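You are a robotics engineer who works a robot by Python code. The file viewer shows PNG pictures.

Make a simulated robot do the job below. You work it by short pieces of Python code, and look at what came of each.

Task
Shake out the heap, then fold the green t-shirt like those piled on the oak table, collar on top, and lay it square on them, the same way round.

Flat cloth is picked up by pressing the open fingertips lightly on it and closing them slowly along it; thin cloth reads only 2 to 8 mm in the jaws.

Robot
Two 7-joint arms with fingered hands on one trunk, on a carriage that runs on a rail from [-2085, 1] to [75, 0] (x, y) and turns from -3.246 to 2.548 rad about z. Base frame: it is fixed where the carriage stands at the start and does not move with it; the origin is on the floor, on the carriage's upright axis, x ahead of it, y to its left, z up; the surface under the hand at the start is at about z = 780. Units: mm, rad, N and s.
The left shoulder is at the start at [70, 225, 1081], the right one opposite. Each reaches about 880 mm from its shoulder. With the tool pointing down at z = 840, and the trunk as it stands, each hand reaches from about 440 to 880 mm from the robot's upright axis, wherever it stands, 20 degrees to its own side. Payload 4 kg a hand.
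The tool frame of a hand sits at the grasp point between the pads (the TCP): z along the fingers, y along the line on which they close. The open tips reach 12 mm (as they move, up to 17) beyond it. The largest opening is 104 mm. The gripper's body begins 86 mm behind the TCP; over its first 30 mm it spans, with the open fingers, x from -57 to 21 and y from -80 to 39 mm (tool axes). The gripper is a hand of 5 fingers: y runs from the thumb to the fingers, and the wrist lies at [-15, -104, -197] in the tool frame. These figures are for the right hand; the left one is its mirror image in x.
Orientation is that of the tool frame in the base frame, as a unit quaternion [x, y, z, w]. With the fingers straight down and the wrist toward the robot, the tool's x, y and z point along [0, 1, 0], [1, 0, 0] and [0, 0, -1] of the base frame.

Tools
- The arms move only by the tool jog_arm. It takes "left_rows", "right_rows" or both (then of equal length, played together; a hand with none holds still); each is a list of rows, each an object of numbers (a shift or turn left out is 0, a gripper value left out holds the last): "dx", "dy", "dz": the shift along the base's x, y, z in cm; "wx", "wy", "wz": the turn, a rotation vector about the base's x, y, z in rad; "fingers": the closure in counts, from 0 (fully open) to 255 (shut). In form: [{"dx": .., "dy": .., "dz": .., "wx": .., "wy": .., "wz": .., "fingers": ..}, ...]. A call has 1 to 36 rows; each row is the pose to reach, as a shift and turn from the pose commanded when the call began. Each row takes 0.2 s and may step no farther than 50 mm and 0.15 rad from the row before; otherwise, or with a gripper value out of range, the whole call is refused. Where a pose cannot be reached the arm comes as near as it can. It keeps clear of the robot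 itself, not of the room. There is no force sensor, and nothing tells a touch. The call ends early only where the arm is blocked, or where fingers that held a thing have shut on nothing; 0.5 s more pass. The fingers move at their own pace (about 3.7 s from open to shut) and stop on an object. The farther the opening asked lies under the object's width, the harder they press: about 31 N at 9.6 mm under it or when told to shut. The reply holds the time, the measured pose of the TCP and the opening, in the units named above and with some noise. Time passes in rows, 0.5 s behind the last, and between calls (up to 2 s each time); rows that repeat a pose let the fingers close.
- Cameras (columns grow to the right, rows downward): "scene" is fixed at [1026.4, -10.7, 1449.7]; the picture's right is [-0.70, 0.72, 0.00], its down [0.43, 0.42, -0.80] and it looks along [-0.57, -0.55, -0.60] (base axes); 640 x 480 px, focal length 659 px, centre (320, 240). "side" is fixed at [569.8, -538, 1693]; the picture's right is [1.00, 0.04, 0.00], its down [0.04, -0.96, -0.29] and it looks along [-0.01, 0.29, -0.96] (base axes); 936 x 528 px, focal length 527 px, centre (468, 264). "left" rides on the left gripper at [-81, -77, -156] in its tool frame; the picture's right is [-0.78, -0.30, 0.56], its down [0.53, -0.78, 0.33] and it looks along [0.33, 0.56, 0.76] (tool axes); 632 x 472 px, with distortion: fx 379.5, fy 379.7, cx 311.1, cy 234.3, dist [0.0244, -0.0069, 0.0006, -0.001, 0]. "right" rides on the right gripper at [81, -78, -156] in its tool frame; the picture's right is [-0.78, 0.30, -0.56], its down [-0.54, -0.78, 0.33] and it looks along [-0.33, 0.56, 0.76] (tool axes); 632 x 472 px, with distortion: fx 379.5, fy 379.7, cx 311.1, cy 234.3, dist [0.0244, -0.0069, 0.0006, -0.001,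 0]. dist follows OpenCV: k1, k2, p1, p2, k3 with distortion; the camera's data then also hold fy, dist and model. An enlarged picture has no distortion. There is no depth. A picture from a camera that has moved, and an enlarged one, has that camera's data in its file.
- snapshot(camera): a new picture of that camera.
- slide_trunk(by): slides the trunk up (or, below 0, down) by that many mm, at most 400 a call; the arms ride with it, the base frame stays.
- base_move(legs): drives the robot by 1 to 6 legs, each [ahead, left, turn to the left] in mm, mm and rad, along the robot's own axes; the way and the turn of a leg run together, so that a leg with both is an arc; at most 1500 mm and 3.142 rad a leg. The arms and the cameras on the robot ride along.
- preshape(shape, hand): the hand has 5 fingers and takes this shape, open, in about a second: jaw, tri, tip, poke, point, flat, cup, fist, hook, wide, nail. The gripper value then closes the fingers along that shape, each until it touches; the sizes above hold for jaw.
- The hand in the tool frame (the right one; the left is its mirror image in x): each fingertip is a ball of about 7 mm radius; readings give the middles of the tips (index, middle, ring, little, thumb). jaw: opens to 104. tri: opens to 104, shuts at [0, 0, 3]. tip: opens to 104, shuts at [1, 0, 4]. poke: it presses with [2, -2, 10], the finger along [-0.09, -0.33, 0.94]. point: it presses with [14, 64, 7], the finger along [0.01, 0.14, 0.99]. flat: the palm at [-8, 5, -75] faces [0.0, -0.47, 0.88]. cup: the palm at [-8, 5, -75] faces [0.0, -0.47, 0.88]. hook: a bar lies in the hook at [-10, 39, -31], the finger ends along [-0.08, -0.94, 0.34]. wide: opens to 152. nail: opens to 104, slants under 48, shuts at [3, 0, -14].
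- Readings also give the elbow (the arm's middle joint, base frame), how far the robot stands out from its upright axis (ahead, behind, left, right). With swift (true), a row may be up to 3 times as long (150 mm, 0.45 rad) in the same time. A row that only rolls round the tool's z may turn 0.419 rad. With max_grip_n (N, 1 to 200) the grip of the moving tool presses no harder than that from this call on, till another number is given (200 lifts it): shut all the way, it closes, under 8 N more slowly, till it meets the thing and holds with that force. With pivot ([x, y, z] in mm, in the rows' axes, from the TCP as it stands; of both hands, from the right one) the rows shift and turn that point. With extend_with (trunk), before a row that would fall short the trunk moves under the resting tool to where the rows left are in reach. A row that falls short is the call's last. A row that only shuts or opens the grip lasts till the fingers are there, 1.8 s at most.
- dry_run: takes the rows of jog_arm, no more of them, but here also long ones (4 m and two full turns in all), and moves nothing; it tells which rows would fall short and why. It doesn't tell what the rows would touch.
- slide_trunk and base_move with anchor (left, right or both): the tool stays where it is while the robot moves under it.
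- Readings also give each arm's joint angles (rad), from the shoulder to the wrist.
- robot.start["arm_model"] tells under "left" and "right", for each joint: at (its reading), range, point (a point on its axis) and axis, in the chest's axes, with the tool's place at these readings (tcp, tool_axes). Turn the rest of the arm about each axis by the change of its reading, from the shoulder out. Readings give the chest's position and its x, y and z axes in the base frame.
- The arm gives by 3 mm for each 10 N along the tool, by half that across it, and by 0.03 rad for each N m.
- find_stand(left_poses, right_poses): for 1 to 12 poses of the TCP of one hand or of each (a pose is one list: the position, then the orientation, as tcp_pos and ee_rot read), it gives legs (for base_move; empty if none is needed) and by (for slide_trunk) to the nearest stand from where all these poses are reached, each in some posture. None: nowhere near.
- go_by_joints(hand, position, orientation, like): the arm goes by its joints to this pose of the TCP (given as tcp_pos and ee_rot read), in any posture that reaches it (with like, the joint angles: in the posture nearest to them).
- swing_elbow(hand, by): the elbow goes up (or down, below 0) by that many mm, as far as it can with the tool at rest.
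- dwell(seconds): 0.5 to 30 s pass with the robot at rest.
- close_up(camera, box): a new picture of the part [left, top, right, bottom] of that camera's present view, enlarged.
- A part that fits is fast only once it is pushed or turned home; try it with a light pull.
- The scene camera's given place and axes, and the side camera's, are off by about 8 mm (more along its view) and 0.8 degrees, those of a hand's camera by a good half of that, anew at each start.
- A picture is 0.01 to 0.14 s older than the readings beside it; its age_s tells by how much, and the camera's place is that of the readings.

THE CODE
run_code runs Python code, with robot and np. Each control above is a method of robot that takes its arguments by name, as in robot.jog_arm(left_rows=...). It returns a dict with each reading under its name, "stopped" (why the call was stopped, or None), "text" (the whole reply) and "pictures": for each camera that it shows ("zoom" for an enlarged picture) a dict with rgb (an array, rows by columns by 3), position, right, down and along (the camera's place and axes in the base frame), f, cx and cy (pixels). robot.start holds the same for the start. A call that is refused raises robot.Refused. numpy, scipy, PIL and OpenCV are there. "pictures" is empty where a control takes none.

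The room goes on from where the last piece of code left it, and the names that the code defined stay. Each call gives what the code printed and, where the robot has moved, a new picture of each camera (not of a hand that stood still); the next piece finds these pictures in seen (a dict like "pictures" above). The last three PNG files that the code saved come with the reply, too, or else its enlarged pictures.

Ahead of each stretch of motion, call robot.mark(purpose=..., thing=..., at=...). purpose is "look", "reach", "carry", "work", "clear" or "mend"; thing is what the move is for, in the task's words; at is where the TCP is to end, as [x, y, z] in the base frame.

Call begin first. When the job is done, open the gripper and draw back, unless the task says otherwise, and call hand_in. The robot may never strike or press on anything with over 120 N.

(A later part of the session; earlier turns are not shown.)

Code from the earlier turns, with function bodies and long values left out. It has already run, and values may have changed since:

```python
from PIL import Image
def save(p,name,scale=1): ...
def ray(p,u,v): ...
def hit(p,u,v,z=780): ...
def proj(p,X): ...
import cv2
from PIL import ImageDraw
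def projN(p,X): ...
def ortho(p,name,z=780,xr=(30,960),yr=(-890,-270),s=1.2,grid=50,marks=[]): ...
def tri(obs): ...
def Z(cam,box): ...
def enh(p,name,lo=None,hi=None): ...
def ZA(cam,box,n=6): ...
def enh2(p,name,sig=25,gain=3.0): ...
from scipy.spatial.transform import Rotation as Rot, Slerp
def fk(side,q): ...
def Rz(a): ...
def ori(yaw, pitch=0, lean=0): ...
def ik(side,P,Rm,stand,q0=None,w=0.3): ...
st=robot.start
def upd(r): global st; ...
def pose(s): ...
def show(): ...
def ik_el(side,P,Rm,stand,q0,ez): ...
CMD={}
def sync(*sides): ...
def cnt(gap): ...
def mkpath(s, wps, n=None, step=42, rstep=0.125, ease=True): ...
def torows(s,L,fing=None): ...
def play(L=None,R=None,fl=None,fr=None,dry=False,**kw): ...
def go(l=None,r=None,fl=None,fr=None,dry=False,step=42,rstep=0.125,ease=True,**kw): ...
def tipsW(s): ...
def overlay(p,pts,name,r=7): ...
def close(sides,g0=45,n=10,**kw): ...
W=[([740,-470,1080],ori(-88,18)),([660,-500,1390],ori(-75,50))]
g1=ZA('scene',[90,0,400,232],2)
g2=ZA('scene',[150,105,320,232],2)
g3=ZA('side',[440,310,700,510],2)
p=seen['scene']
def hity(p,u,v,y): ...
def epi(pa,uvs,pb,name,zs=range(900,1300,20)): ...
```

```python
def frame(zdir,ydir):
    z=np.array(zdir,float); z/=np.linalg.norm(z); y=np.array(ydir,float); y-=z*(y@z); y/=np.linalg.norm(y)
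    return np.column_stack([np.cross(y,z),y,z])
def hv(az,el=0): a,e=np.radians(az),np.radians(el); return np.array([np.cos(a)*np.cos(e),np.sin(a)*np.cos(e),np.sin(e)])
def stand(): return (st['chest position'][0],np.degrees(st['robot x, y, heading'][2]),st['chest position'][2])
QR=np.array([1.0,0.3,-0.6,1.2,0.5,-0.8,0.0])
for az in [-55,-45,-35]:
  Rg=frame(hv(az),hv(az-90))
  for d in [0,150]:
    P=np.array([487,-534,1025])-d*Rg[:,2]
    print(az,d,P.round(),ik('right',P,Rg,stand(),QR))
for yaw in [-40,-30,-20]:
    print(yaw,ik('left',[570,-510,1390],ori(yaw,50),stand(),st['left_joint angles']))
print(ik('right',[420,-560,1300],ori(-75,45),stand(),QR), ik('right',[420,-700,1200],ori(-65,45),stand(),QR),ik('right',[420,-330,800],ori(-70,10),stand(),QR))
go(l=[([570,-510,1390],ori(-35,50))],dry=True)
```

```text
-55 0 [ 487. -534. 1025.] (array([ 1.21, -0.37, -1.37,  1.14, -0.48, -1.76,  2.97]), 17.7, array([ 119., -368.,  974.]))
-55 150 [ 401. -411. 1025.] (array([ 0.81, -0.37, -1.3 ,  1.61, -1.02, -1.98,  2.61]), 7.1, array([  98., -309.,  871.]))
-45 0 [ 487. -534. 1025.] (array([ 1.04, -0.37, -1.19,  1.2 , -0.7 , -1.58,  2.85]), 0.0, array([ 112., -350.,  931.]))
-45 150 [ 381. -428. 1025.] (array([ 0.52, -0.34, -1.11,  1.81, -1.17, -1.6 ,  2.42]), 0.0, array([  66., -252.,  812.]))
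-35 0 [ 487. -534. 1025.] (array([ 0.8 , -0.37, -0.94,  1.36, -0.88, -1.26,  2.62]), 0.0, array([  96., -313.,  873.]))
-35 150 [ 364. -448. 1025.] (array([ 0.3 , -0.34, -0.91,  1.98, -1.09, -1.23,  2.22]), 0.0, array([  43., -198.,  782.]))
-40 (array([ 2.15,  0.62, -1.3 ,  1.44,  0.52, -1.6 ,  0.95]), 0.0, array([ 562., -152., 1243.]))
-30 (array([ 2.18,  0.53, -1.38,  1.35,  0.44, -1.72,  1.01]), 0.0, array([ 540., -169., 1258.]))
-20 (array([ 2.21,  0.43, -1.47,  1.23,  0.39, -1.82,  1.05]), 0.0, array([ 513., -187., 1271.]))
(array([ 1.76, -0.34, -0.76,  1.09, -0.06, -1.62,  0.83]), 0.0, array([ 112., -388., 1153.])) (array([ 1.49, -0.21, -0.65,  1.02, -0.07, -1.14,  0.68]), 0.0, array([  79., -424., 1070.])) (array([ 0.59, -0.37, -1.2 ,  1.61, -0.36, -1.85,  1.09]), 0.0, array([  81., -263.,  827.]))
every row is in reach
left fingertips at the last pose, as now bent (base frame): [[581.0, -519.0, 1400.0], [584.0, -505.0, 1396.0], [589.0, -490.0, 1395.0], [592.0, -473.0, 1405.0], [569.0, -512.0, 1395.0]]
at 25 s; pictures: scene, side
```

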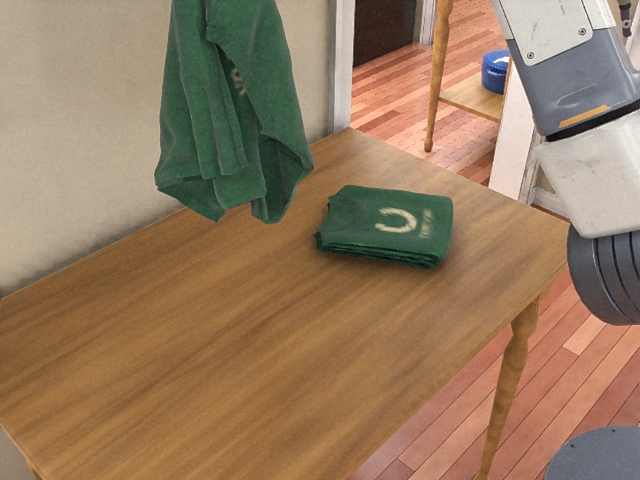

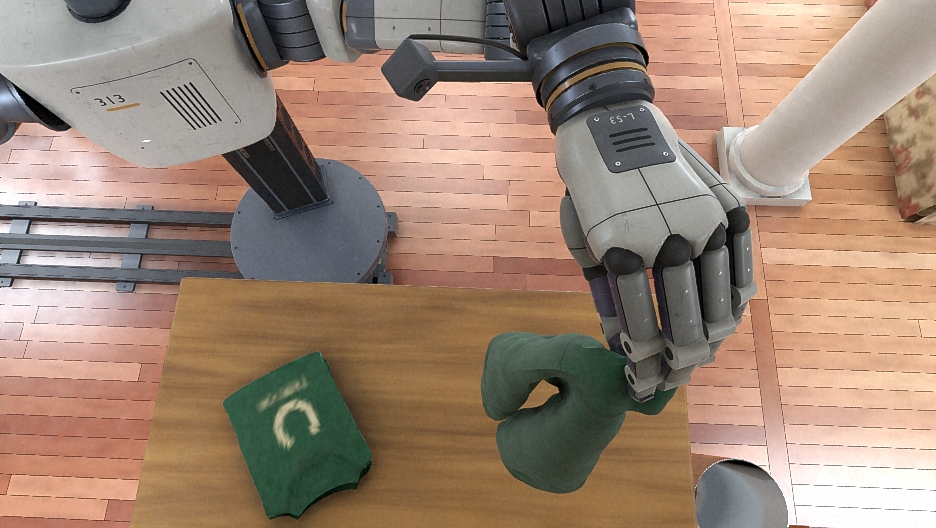

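```python
S2=(75,-52,1081)
for az in [-45,-35,-25]:
  Rg=frame(hv(az),hv(az-90))
  for d in [0,150]:
    P=np.array([520,-545,1025])-d*Rg[:,2]
    print(az,d,P.round(),ik('right',P,Rg,S2,QR))
print(ik('left',[590,-510,1390],ori(-25,50),S2,st['left_joint angles']))
robot.mark(purpose='work',thing='green t-shirt (turn its second sleeve toward the right hand)',at=[590,-510,1390])
upd(robot.base_move(legs=[[0,0,0.32]],anchor='left')); sync()
go(l=[([590,-510,1390],ori(-25,50))],rstep=0.09); show()
```

```text
-45 0 [ 520. -545. 1025.] (array([ 0.83, -0.23, -0.78,  1.37, -1.04, -1.49,  2.63]), 0.0, array([ 166., -337.,  869.]))
-45 150 [ 414. -439. 1025.] (array([ 0.53, -0.19, -0.91,  1.91, -1.24, -1.68,  2.37]), 0.0, array([ 112., -286.,  802.]))
-35 0 [ 520. -545. 1025.] (array([ 0.69, -0.24, -0.63,  1.52, -1.03, -1.24,  2.48]), 0.0, array([ 149., -313.,  839.]))
-35 150 [ 397. -459. 1025.] (array([ 0.33, -0.21, -0.71,  2.08, -1.14, -1.32,  2.21]), 0.0, array([  80., -238.,  773.]))
-25 0 [ 520. -545. 1025.] (array([ 0.54, -0.37, -0.39,  1.63, -0.96, -0.89,  2.18]), 0.0, array([ 153., -253.,  821.]))
-25 150 [ 384. -482. 1025.] (array([ 0.15, -0.37, -0.44,  2.2 , -0.86, -0.93,  1.84]), 0.0, array([  84., -164.,  773.]))
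(array([ 2.19,  0.06, -1.45,  0.9 ,  0.53, -1.49,  1.08]), 0.0, array([ 467., -133., 1280.]))
left at [ 589.8 -510.2 1389.8] err [-0.2 -0.2 -0.2] rot err 0.004 gap 7.2
t 31.3
left_tcp_pos [589.8, -510.2, 1389.8]
left_ee_rot [0.764, 0.487, 0.228, 0.358]
left_finger_gap 7.2
left_joint angles [2.178, 0.056, -1.429, 0.89, 0.511, -1.487, 1.07]
left_elbow [467.0, -134.0, 1277.0]
right_tcp_pos [-101.4, -598.9, 1006.7]
right_ee_rot [0.945, 0.328, 0.0, -0.002]
right_finger_gap 103.8
right_joint angles [0.485, 2.459, -0.777, 2.059, -0.674, 0.565, 2.794]
right_elbow [-300.0, -251.0, 1313.0]
robot x, y, heading [73.4, -3.2, -0.902]
chest position [75.2, -0.3, 1080.6]
at 32 s; pictures: scene, right, left, side
```

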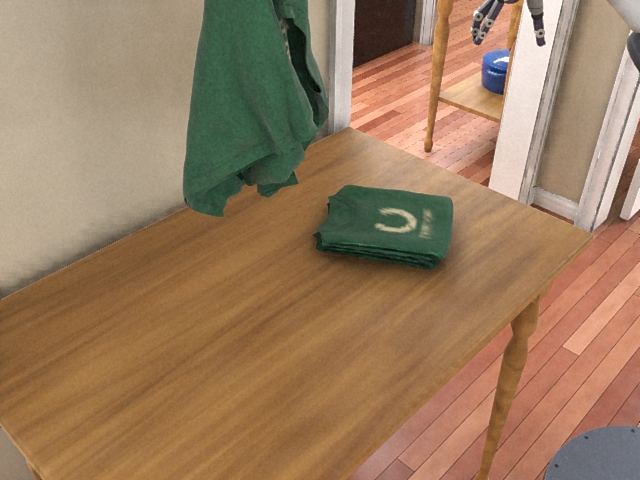

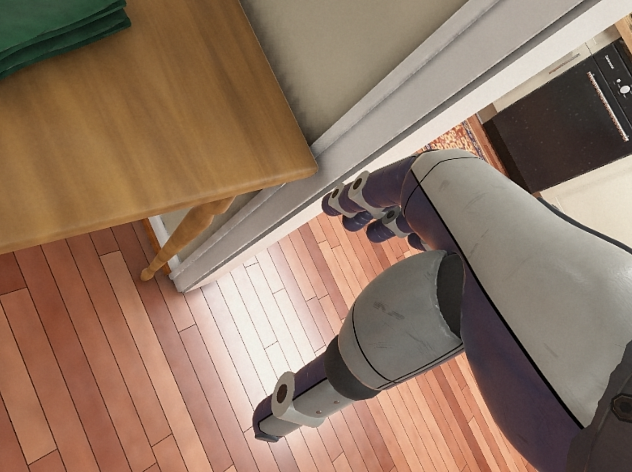

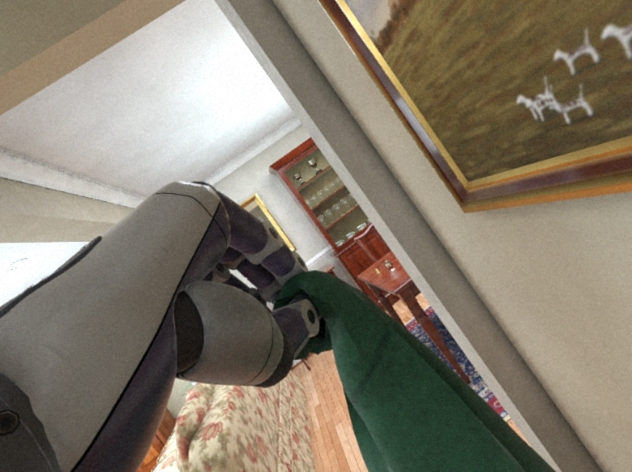

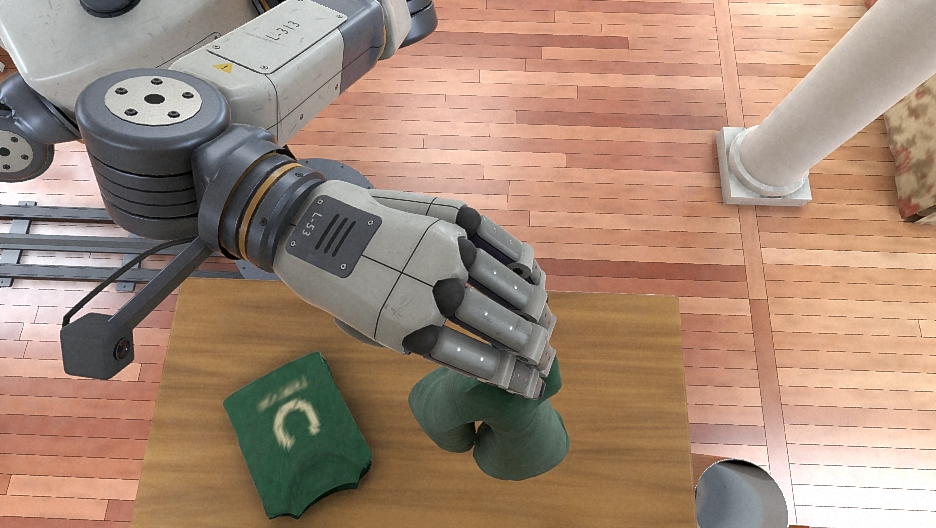

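```python
g2=ZA('scene',[165,60,365,225],2); g3=ZA('side',[385,345,605,495],2)
enh(g2,'h2.png')
for z in [960,1000,1040,1080]: print(z,[hit(seen['side'],u,v,z).round()[:2] for u,v in [(409,400),(440,447),(465,451),(440,367)]])
S2=stand()
for az,el in [(-35,0),(-25,0),(-25,-20),(-15,-15)]:
  Rg=frame(hv(az,el),hv(az-90))
  for d in [0,150]:
    P=np.array([505,-545,1025])-d*Rg[:,2]
    print(az,el,d,P.round(),ik_el('right',P,Rg,S2,[1.0,0.1,-1.0,1.4,-0.5,-1.4,2.2],1000))
```

```text
960 [array([ 489., -509.]), array([ 534., -567.]), array([ 567., -571.]), array([ 528., -463.])]
1000 [array([ 493., -510.]), array([ 536., -565.]), array([ 567., -569.]), array([ 531., -467.])]
1040 [array([ 498., -512.]), array([ 538., -564.]), array([ 567., -567.]), array([ 533., -471.])]
1080 [array([ 502., -513.]), array([ 540., -562.]), array([ 568., -565.]), array([ 535., -475.])]
-35 0 0 [ 505. -545. 1025.] (array([ 1.26,  0.18, -1.39,  1.59, -0.32, -1.73,  3.  ]), 3.7, array([ 111., -473.,  980.]))
-35 0 150 [ 382. -459. 1025.] (array([ 1.19,  0.39, -1.46,  2.17, -0.41, -2.01,  2.96]), 17.0, array([  42., -498.,  962.]))
-25 0 0 [ 505. -545. 1025.] (array([ 1.25,  0.29, -1.39,  1.7 , -0.28, -1.54,  3.  ]), 3.9, array([  76., -491.,  980.]))
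-25 0 150 [ 369. -482. 1025.] (array([ 1.23,  0.54, -1.48,  2.26, -0.31, -1.87,  3.  ]), 3.5, array([  -4., -515.,  980.]))
-25 -20 0 [ 505. -545. 1025.] (array([ 1.31,  0.26, -1.26,  1.69,  0.04, -1.64,  2.67]), 0.0, array([  90., -491., 1000.]))
-25 -20 150 [ 377. -485. 1076.] (array([ 1.29,  0.43, -1.12,  2.21,  0.11, -2.01,  2.59]), 0.6, array([  35., -512., 1000.]))
-15 -15 0 [ 505. -545. 1025.] (array([ 1.3 ,  0.38, -1.3 ,  1.77,  0.04, -1.41,  2.73]), 0.0, array([  51., -507., 1000.]))
-15 -15 150 [ 365. -508. 1064.] (array([ 1.25,  0.67, -1.15,  2.29,  0.14, -1.64,  2.67]), 0.0, array([ -49., -525., 1000.]))
at 33 s; pictures: h2.png
```

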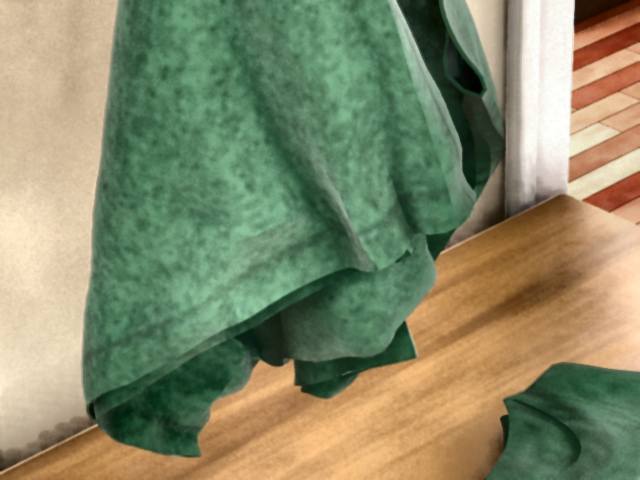

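```python
Rg=frame(hv(-27,-20),hv(-117)); P=np.array([385,-480,1070.])
q,e,el=ik_el('right',P,Rg,stand(),[1.29,0.43,-1.12,2.21,0.11,-2.0,2.59],950); print(q,e,el)
robot.mark(purpose='reach',thing='green t-shirt (second sleeve)',at=[515,-540,1020])
upd(robot.go_by_joints(hand='right',position=P.tolist(),orientation=Rot.from_matrix(Rg).as_quat().tolist(),like=[float(x) for x in q])); sync('right'); show()
```

```text
[ 1.11  0.31 -0.99  2.19 -0.11 -2.01  2.41] 6.2 [  58. -485.  946.]
t 37.2
left_tcp_pos [589.6, -510.0, 1390.1]
left_ee_rot [0.764, 0.486, 0.228, 0.358]
left_finger_gap 7.2
left_joint angles [2.18, 0.056, -1.428, 0.89, 0.511, -1.485, 1.068]
left_elbow [467.0, -134.0, 1277.0]
right_tcp_pos [384.6, -479.9, 1069.7]
right_ee_rot [0.797, -0.192, 0.557, 0.133]
right_finger_gap 103.8
right_joint angles [1.623, 0.459, -1.473, 2.185, 0.38, -1.981, 2.969]
right_elbow [33.0, -522.0, 1098.0]
robot x, y, heading [73.4, -3.2, -0.902]
chest position [75.4, -0.1, 1080.2]
at 38 s; pictures: scene, right, side
```

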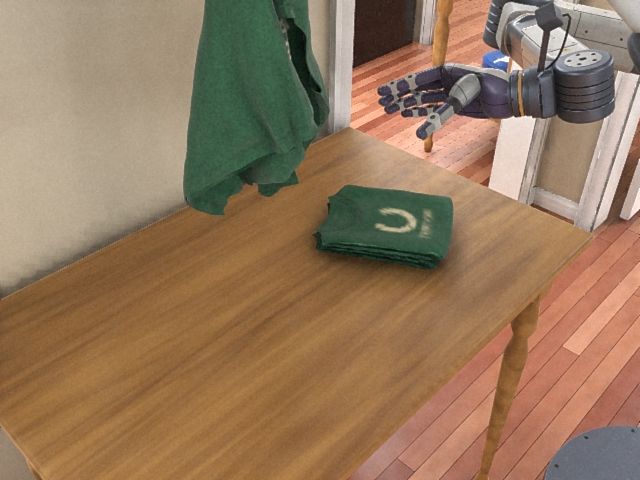

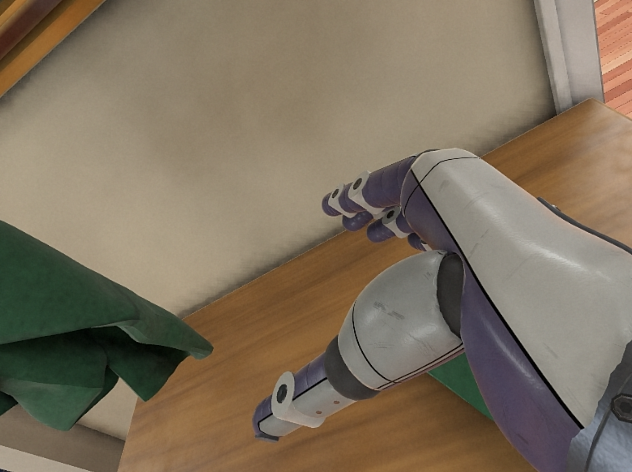

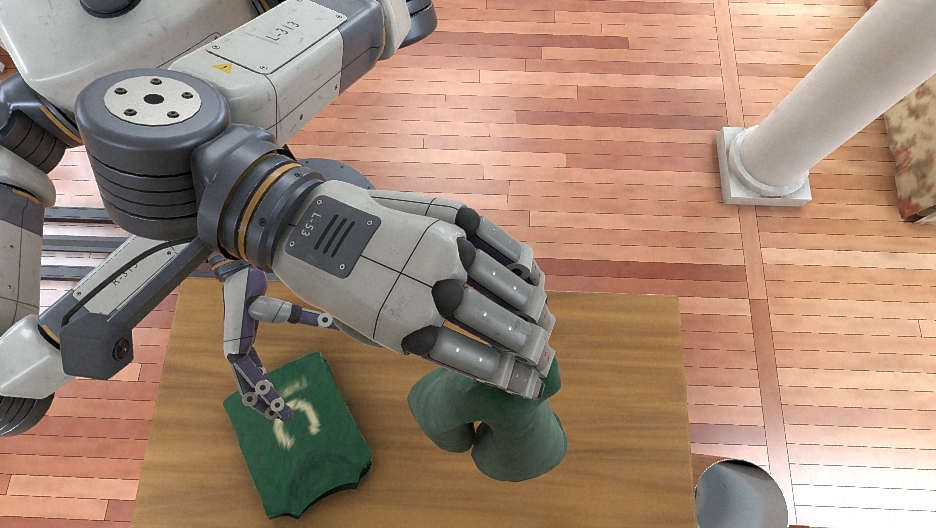

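```python
g1=ZA('right',[0,200,300,440],2); g2=ZA('scene',[225,90,355,210],2); g3=ZA('side',[385,345,605,495],2)
enh(g1,'h1.png'); enh(g2,'h2.png')
```

```text
at 38 s; pictures: h1.png, h2.png
```

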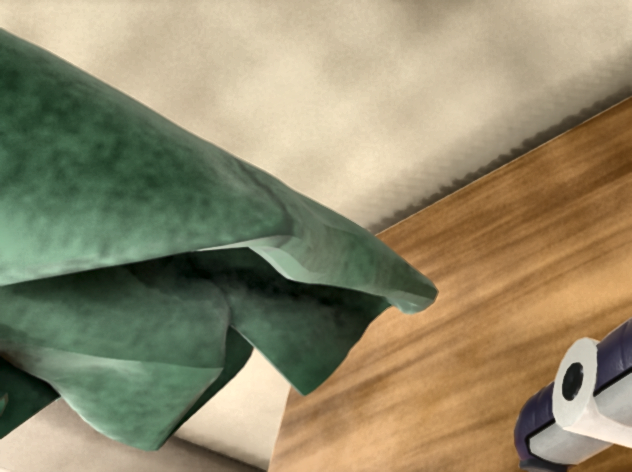

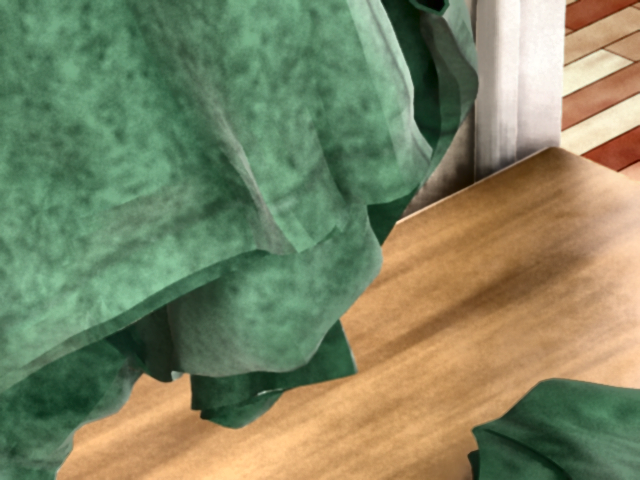

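```python
pts=[(285,238),(437,296),(415,313),(305,393),(300,281),(130,266)]
epi(g1,pts,g2,'e1.png',zs=range(940,1140,10)); epi(g1,pts,g3,'e2.png',zs=range(940,1140,10))
# upright view from the hand camera
def upright(p,az,el,name,f=600,W=640,H=640):
    a=hv(az,el); r=hv(az-90); d=np.cross(a,r)
    U,V=np.meshgrid(np.arange(W)-W/2,np.arange(H)-H/2); X=p['position']+100*(a+r*U[...,None]/f+d*V[...,None]/f)
    u,v=projN(p,X); im=cv2.remap(p['rgb'].astype(np.uint8),u.astype(np.float32),v.astype(np.float32),cv2.INTER_CUBIC)
    q=dict(rgb=im,position=p['position'],right=r,down=d,along=a,f=f,cx=W/2,cy=H/2); enh(q,name); return q
print(g1['position'])
up=upright(g1,-35,-28,'u.png',f=800)
```

```text
[ 313.8 -357.5 1199.1]
at 38 s; pictures: e1.png, e2.png, u.png
```

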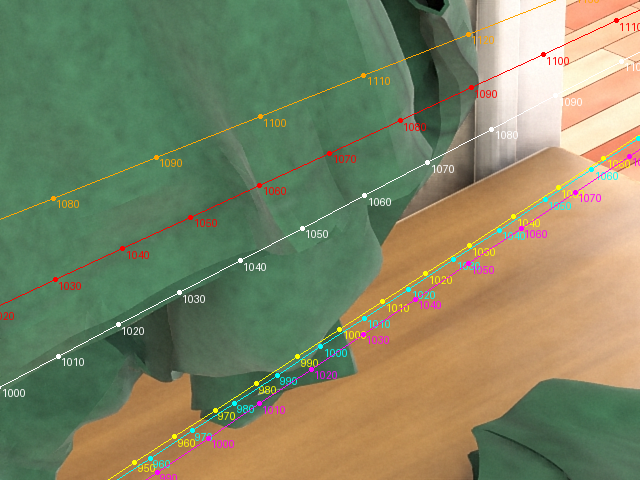

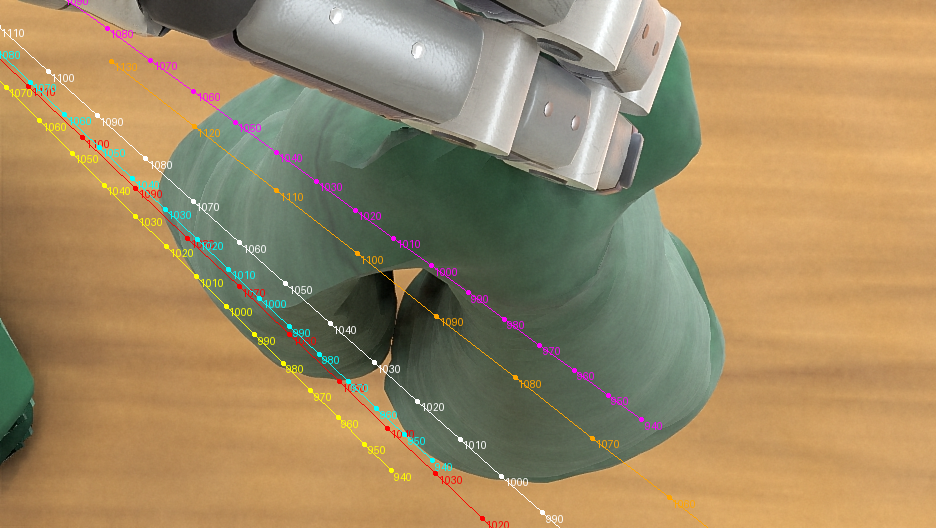

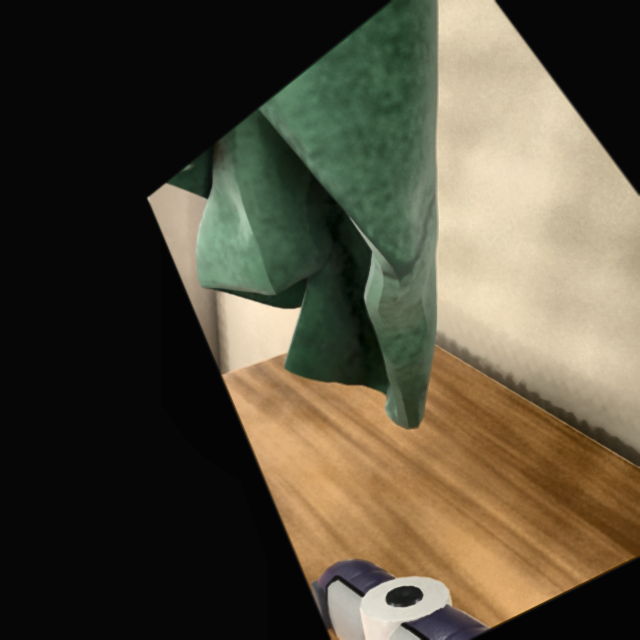

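```python
for uv,z in [((285,238),1087),((300,281),1062),((350,285),1030),((415,313),982),((437,296),975),((305,393),1027),((385,305),1000)]:
    print(uv,hit(g1,*uv,z).round())
Rg=frame(hv(-38,-15),hv(-128)); Pg=np.array([533,-540,1030.])
W=[(Pg-70*Rg[:,2],Rg),(Pg,Rg)]
go(r=W,fr=cnt(60),dry=True)
T=np.array([[6,38,3],[-11,38,4],[-28,38,0],[0,-37,3],[0,0,0]])@Rg.T+Pg
overlay(up,T,'u.png'); overlay(g3,T,'e2.png'); overlay(g2,T,'e1.png')
```

```text
(285, 238) [ 499. -517. 1087.]
(300, 281) [ 523. -525. 1062.]
(350, 285) [ 537. -547. 1030.]
(415, 313) [ 549. -562.  982.]
(437, 296) [ 543. -572.  975.]
(305, 393) [ 553. -508. 1027.]
(385, 305) [ 549. -557. 1000.]
every row is in reach
right fingertips at the last pose, as now bent (base frame): [[501.0, -589.0, 1035.0], [498.0, -587.0, 1019.0], [491.0, -582.0, 1003.0], [475.0, -567.0, 994.0], [571.0, -495.0, 1030.0]]
at 38 s; pictures: scene, side, u.png, e2.png, e1.png
```

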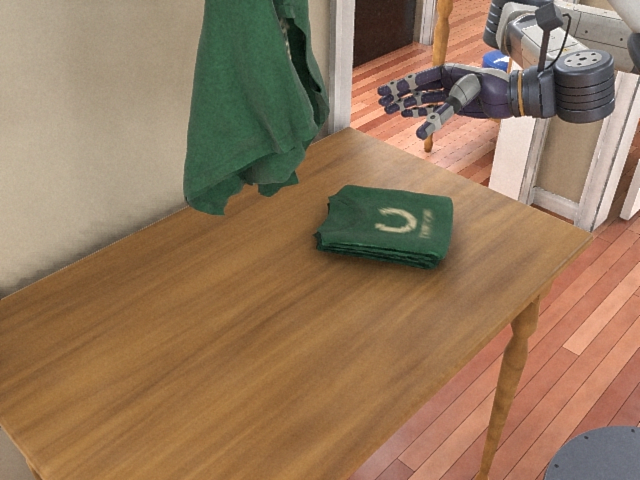

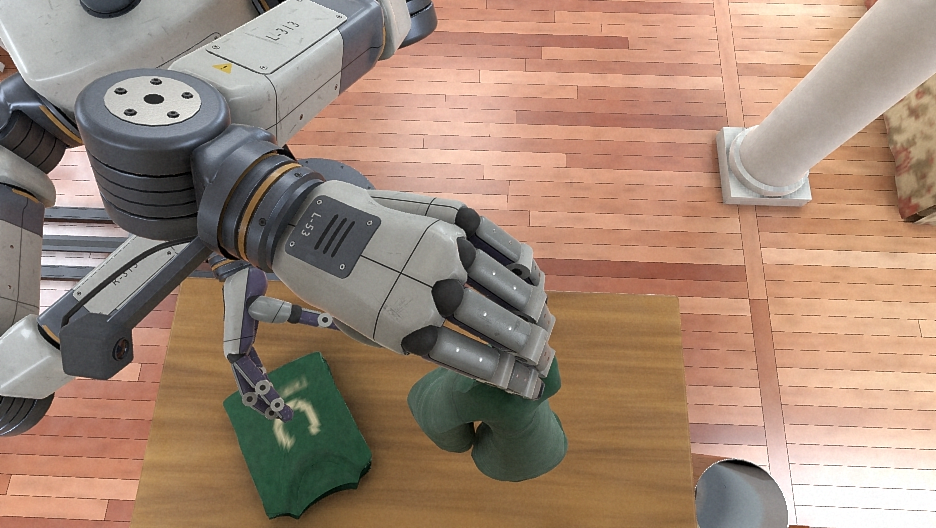

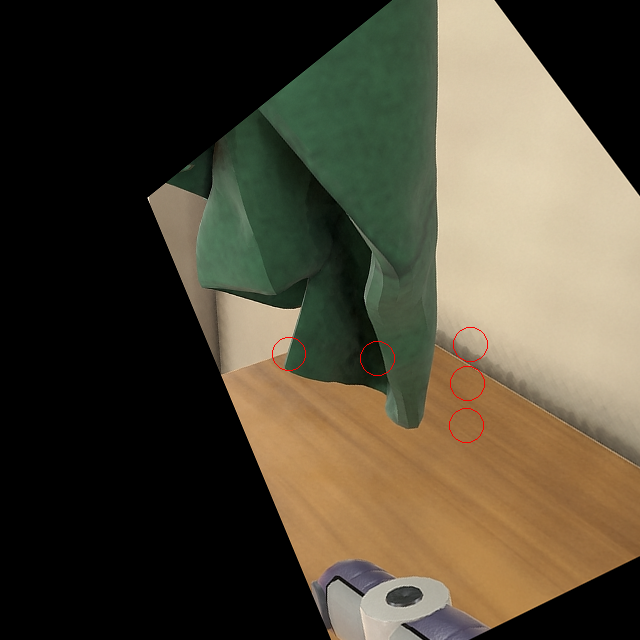

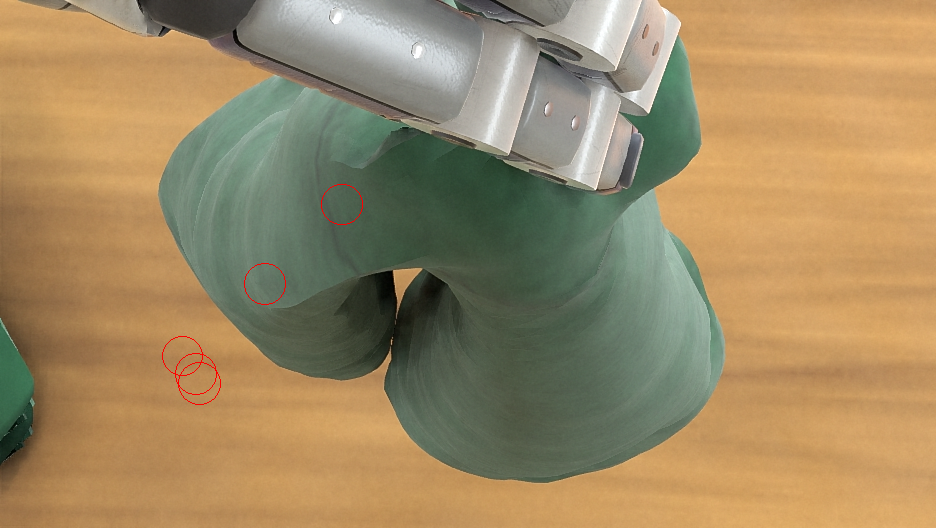

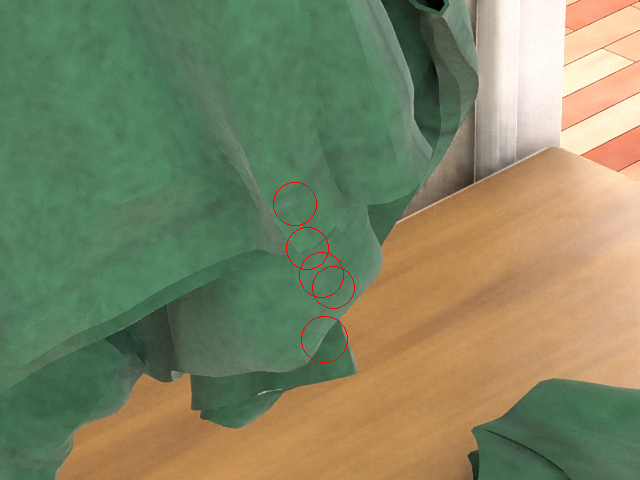

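```python
Pg=np.array([541,-560,1020.])
W=[(Pg-75*Rg[:,2],Rg),(Pg,Rg)]
go(r=W,fr=cnt(46),step=24); show()
g1=Z('right',[130,130,430,400]); enh(g1,'h1.png')
```

```text
right at [ 541.7 -559.9 1020.5] err [0.7 0.1 0.5] rot err 0.005 gap 46.5
t 39.9
left_tcp_pos [589.9, -510.0, 1389.8]
left_ee_rot [0.765, 0.486, 0.227, 0.357]
left_finger_gap 7.2
left_joint angles [2.187, 0.056, -1.443, 0.887, 0.527, -1.482, 1.073]
left_elbow [466.0, -133.0, 1279.0]
right_tcp_pos [541.7, -559.9, 1020.5]
right_ee_rot [0.75, -0.256, 0.576, 0.199]
right_finger_gap 46.5
right_joint angles [1.285, 0.035, -1.253, 1.374, -0.171, -1.716, 2.772]
right_elbow [152.0, -448.0, 990.0]
robot x, y, heading [73.4, -3.2, -0.902]
chest position [75.5, -0.1, 1079.7]
at 40 s; pictures: scene, right, side, h1.png
```

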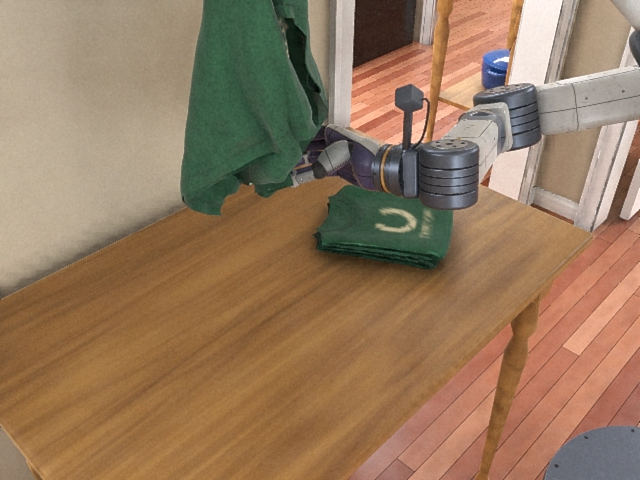

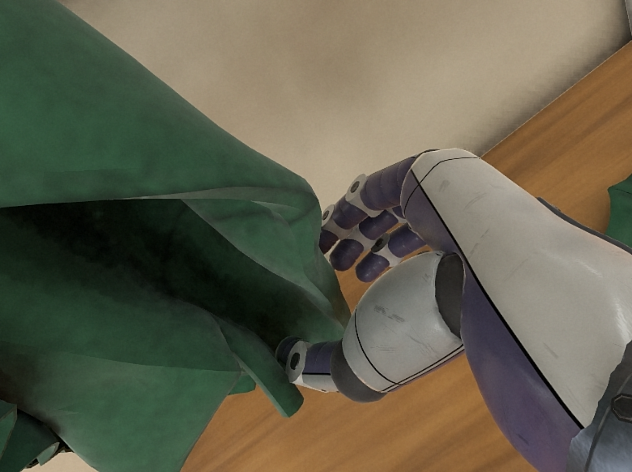

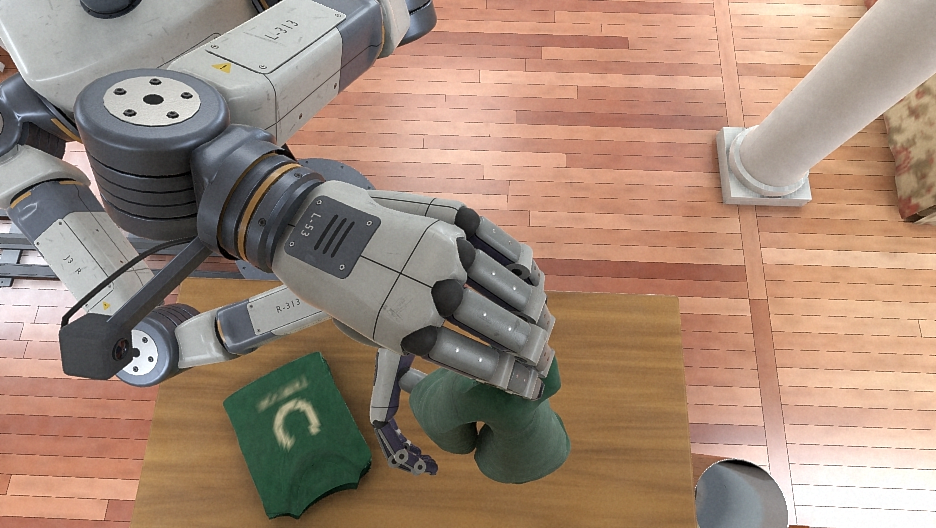

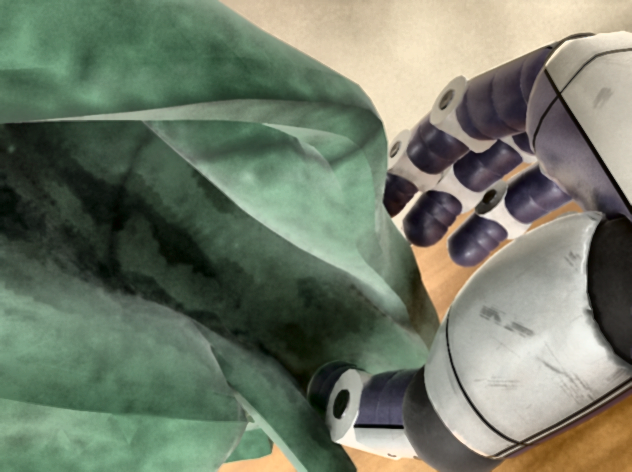

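```python
r=close('r',g0=46,n=7)
if r['right_finger_gap']>1.5:
    robot.mark(purpose='work',thing='green t-shirt (spread it between both hands to shake it out)',at=[405,-620,1290])
    WL=[([680,-490,1370],ori(-50,50)),([735,-485,1290],ori(-68,50))]
    Rmid=Slerp([0,1],Rot.from_matrix([CMD['right'][1],ori(-62,50)]))(0.5).as_matrix()
    WR=[([465,-590,1120],Rmid),([405,-620,1290],ori(-62,50))]
    go(l=WL,r=WR,dry=True)
    Lp=mkpath('left',WL,14);Rp=mkpath('right',WR,14); print([round(np.linalg.norm(a[0]-b[0])) for a,b in zip(Lp,Rp)])
```

```text
right at [ 541.4 -560.2 1020.4] err [ 0.4 -0.2  0.4] rot err 0.005 gap 3.0
every row is in reach
left fingertips at the last pose, as now bent (base frame): [[740.0, -499.0, 1300.0], [749.0, -489.0, 1296.0], [762.0, -479.0, 1295.0], [774.0, -466.0, 1305.0], [733.0, -486.0, 1295.0]]
right fingertips at the last pose, as now bent (base frame): [[419.0, -624.0, 1295.0], [399.0, -631.0, 1294.0], [383.0, -635.0, 1292.0], [366.0, -635.0, 1302.0], [408.0, -620.0, 1293.0]]
[374, 367, 361, 354, 348, 344, 340, 337, 334, 332, 333, 340, 350, 357]
at 45 s; pictures: scene, right, side
```

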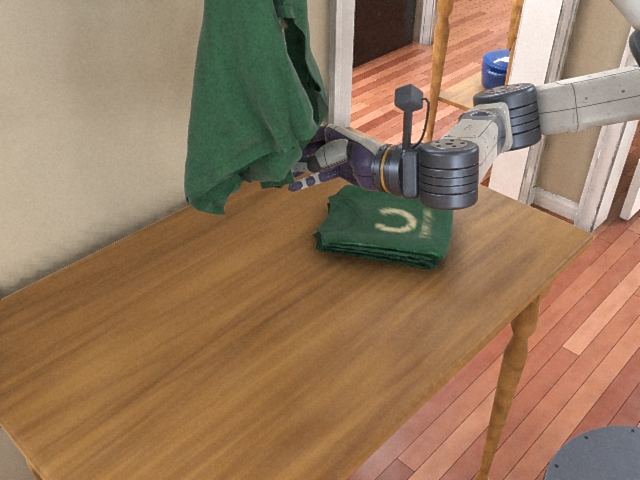

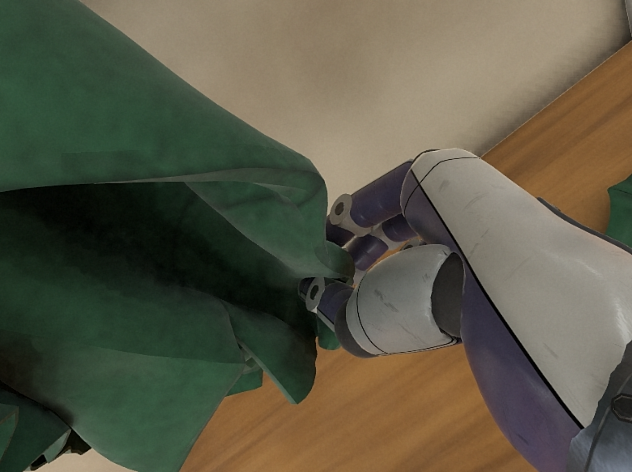

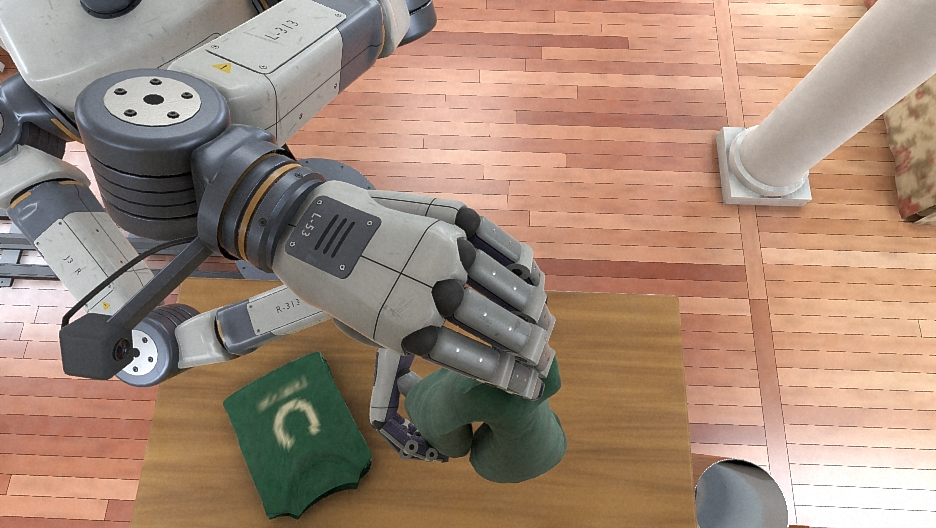

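```python
go(l=WL,r=WR); show()
```

```text
left at [ 735.1 -485.  1289.8] err [ 0.1  0.  -0.2] rot err 0.004 gap 6.9
right at [ 405.3 -619.8 1290.5] err [0.3 0.2 0.5] rot err 0.006 gap 2.1
t 48.0
left_tcp_pos [735.1, -485.0, 1289.8]
left_ee_rot [0.889, 0.173, 0.082, 0.416]
left_finger_gap 6.9
left_joint angles [1.848, 0.639, -1.215, 1.134, 1.147, -0.658, 0.347]
left_elbow [611.0, -12.0, 1165.0]
right_tcp_pos [405.3, -619.8, 1290.5]
right_ee_rot [0.878, 0.219, 0.104, 0.412]
right_finger_gap 2.1
right_joint angles [1.963, 0.49, -1.326, 1.58, 0.496, -1.426, 1.154]
right_elbow [6.0, -506.0, 1203.0]
robot x, y, heading [73.4, -3.2, -0.902]
chest position [75.4, -0.1, 1080.2]
at 48 s; pictures: scene, right, left, side
```

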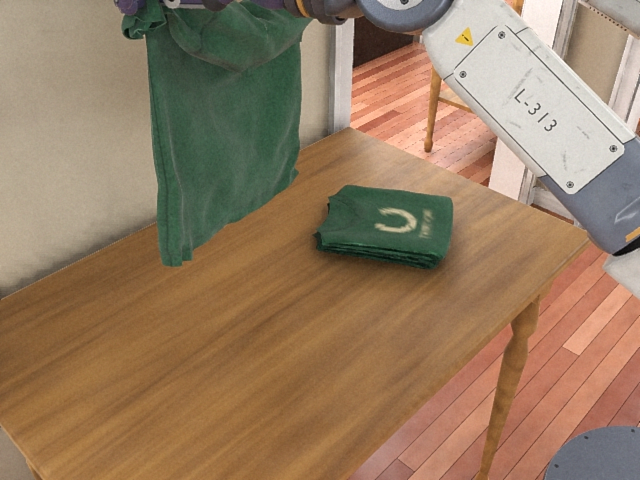

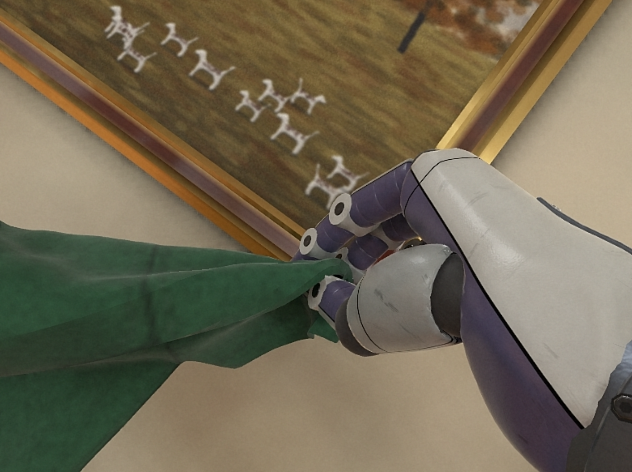

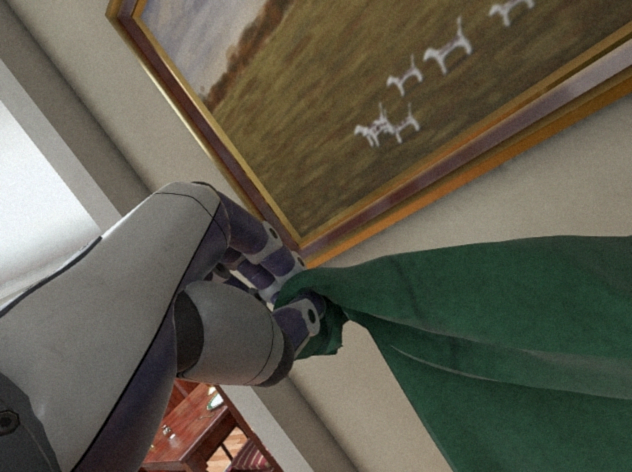

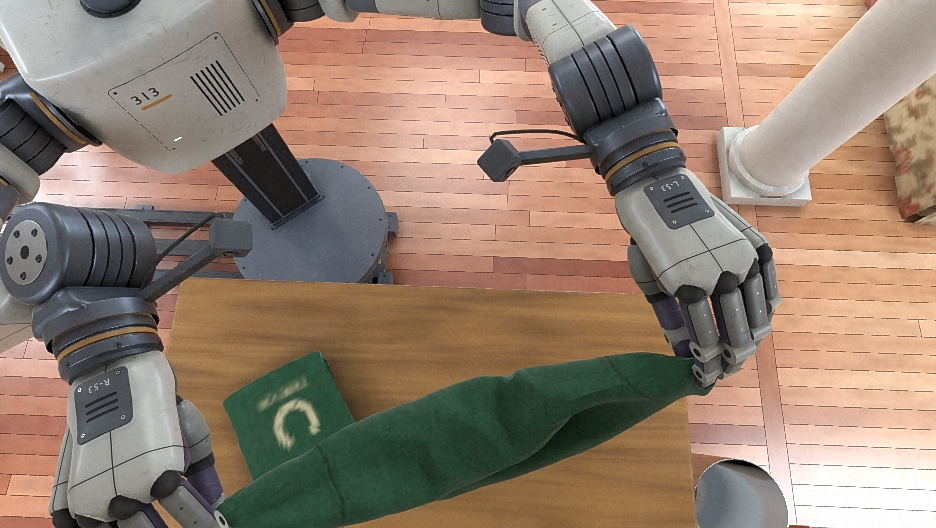

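```python
g1=ZA('scene',[100,0,340,180],2); g2=ZA('scene',[100,110,340,290],2); g3=ZA('side',[215,300,720,528],2)
enh(g1,'h1.png'); enh(g2,'h2.png'); enh(g3,'h3.png')
def hitpl(p,u,v,A,B):
    o,d=ray(p,u,v); e=(B-A); e[2]=0; e/=np.linalg.norm(e); n=np.array([-e[1],e[0],0]); X=o+d*((A-o)@n)/(d@n); return X.round(),round((X-A)@e)
A=pose('right')[0];B=pose('left')[0]
for uv in [(163,265),(192,260),(297,172),(148,40),(302,35),(240,73)]: print(uv,hitpl(seen['scene'],*uv,A,B))
```

```text
(163, 265) (array([ 774., -469., 1040.]), 398)
(192, 260) (array([ 729., -487., 1010.]), 350)
(297, 172) (array([ 472., -593.,  962.]), 72)
(148, 40) (array([ 743., -482., 1253.]), 365)
(302, 35) (array([ 448., -602., 1150.]), 46)
(240, 73) (array([ 604., -539., 1166.]), 215)
at 50 s; pictures: h1.png, h2.png, h3.png
```

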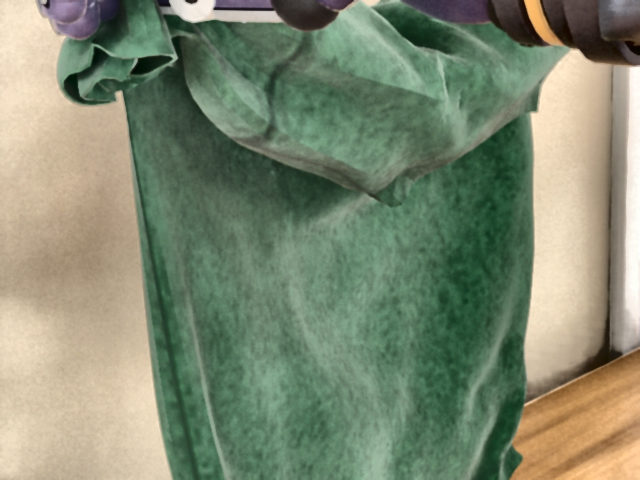

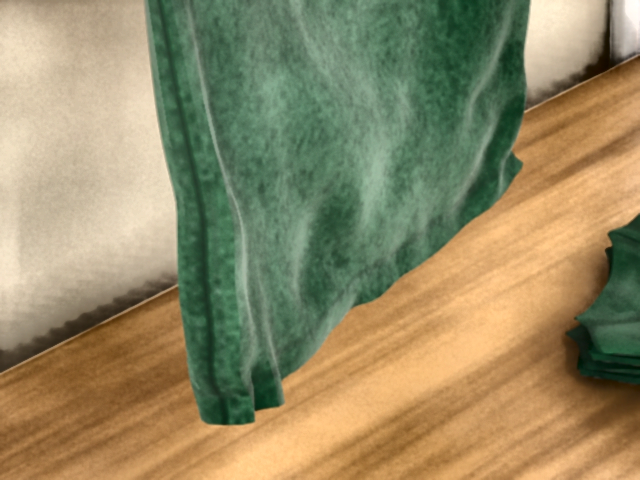

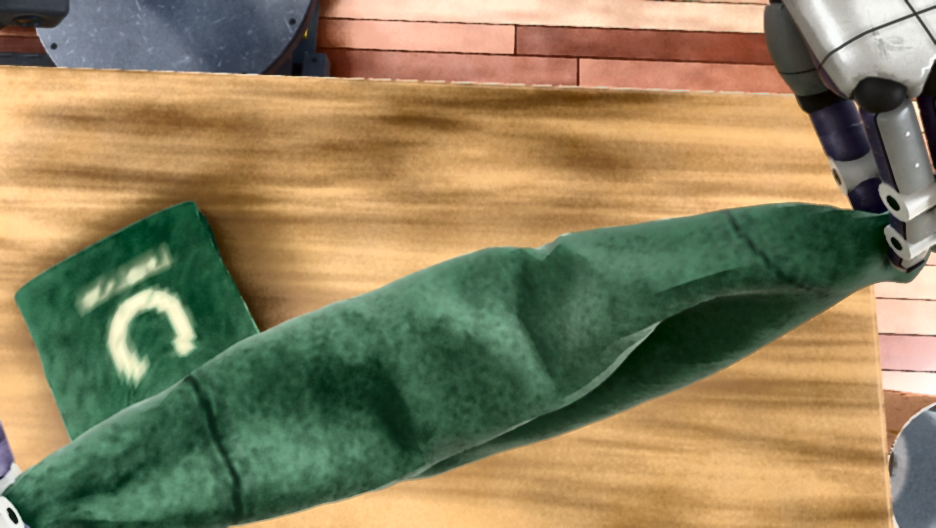

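```python
robot.mark(purpose='work',thing='green t-shirt (shake it out)',at=[570,-552,1290])
f=hv(-68)
offs=[(60,-10),(60,-10),(-70,25),(-70,25),(60,-10),(60,-10),(-70,25),(-70,25),(55,-10),(55,-10),(-40,10),(-40,10)]
L=[(CMD['left'][0]+np.array([0,0,a])+b*f,CMD['left'][1]) for a,b in offs]
R=[(CMD['right'][0]+np.array([0,0,a])+b*f,CMD['right'][1]) for a,b in offs]
play(L,R,swift=True); show()
```

```text
left at [ 738.5 -493.7 1250.2] err [-0.2  0.6  0.2] rot err 0.003 gap 6.9
right at [ 407.9 -627.2 1252.1] err [-0.8  2.1  2.1] rot err 0.003 gap 2.1
t 53.4
left_tcp_pos [738.5, -493.7, 1250.2]
left_ee_rot [0.89, 0.174, 0.081, 0.414]
left_finger_gap 6.9
left_joint angles [1.796, 0.663, -1.257, 1.182, 1.087, -0.595, 0.424]
left_elbow [616.0, -8.0, 1148.0]
right_tcp_pos [407.9, -627.2, 1252.1]
right_ee_rot [0.88, 0.219, 0.103, 0.409]
right_finger_gap 2.1
right_joint angles [1.909, 0.52, -1.361, 1.634, 0.45, -1.414, 1.213]
right_elbow [1.0, -513.0, 1185.0]
robot x, y, heading [73.4, -3.2, -0.902]
chest position [75.4, 0.2, 1079.5]
at 54 s; pictures: scene, right, left, side
```

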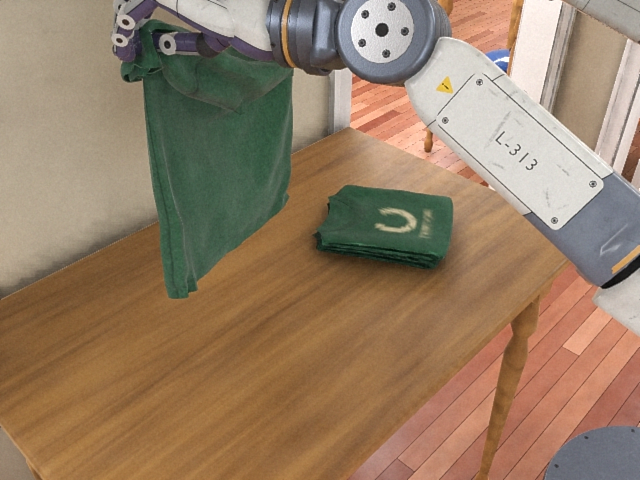

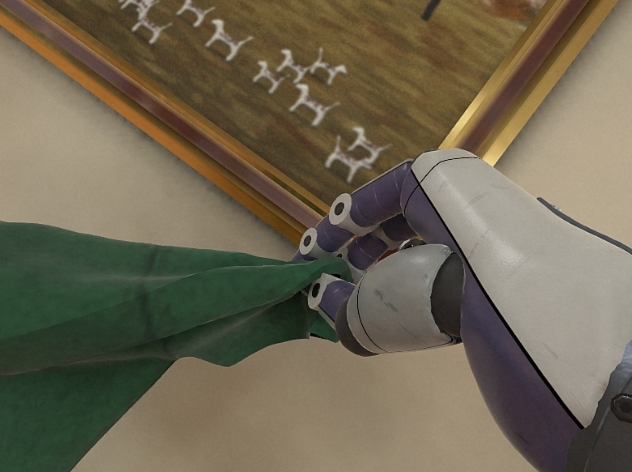

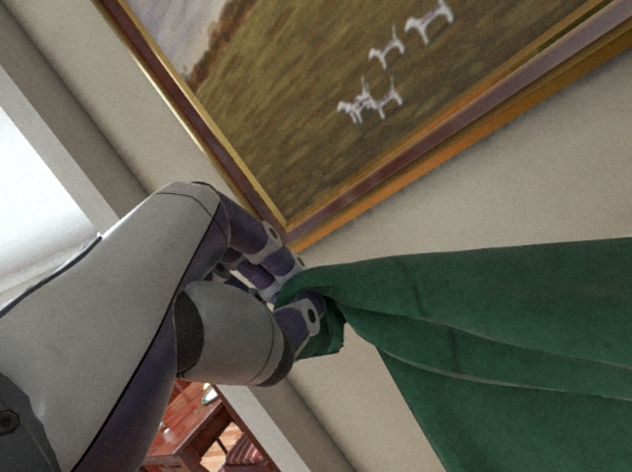

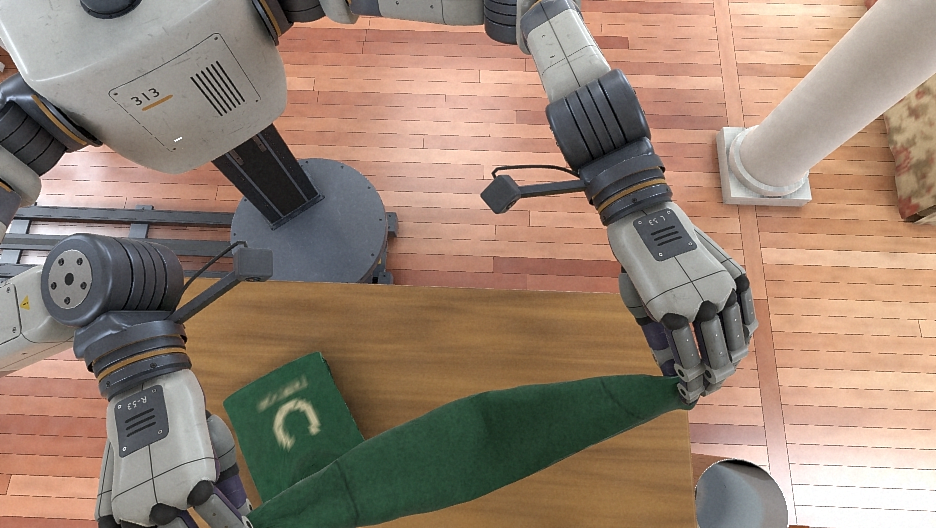

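```python
g1=ZA('scene',[100,0,340,180],2); g2=ZA('scene',[100,140,340,320],2); g3=ZA('side',[215,300,720,528],2)
enh(g1,'h1.png'); enh(g2,'h2.png'); enh(g3,'h3.png')
A=pose('right')[0];B=pose('left')[0]
for off in [0,-20]:
  o=np.array([0,off,0])
  for uv in [(168,298),(196,290),(288,198),(143,75),(294,70),(235,110)]: print(off,uv,hitpl(seen['scene'],*uv,A+o,B+o))
for uv in [(335,463),(357,520),(597,377),(612,420)]: print(hit(seen['side'],*uv,1250).round())
```

```text
0 (168, 298) (array([ 768., -482.,  985.]), 389)
0 (196, 290) (array([ 722., -500.,  955.]), 338)
0 (288, 198) (array([ 489., -594.,  925.]), 88)
0 (143, 75) (array([ 748., -490., 1222.]), 367)
0 (294, 70) (array([ 460., -606., 1106.]), 56)
0 (235, 110) (array([ 609., -546., 1122.]), 217)
-20 (168, 298) (array([ 754., -507.,  959.]), 373)
-20 (196, 290) (array([ 705., -527.,  928.]), 320)
-20 (288, 198) (array([ 460., -626.,  897.]), 56)
-20 (143, 75) (array([ 733., -516., 1210.]), 351)
-20 (294, 70) (array([ 429., -639., 1087.]), 23)
-20 (235, 110) (array([ 586., -575., 1104.]), 193)
[ 466. -571. 1250.]
[ 488. -611. 1250.]
[ 675. -496. 1250.]
[ 686. -529. 1250.]
at 55 s; pictures: h1.png, h2.png, h3.png
```

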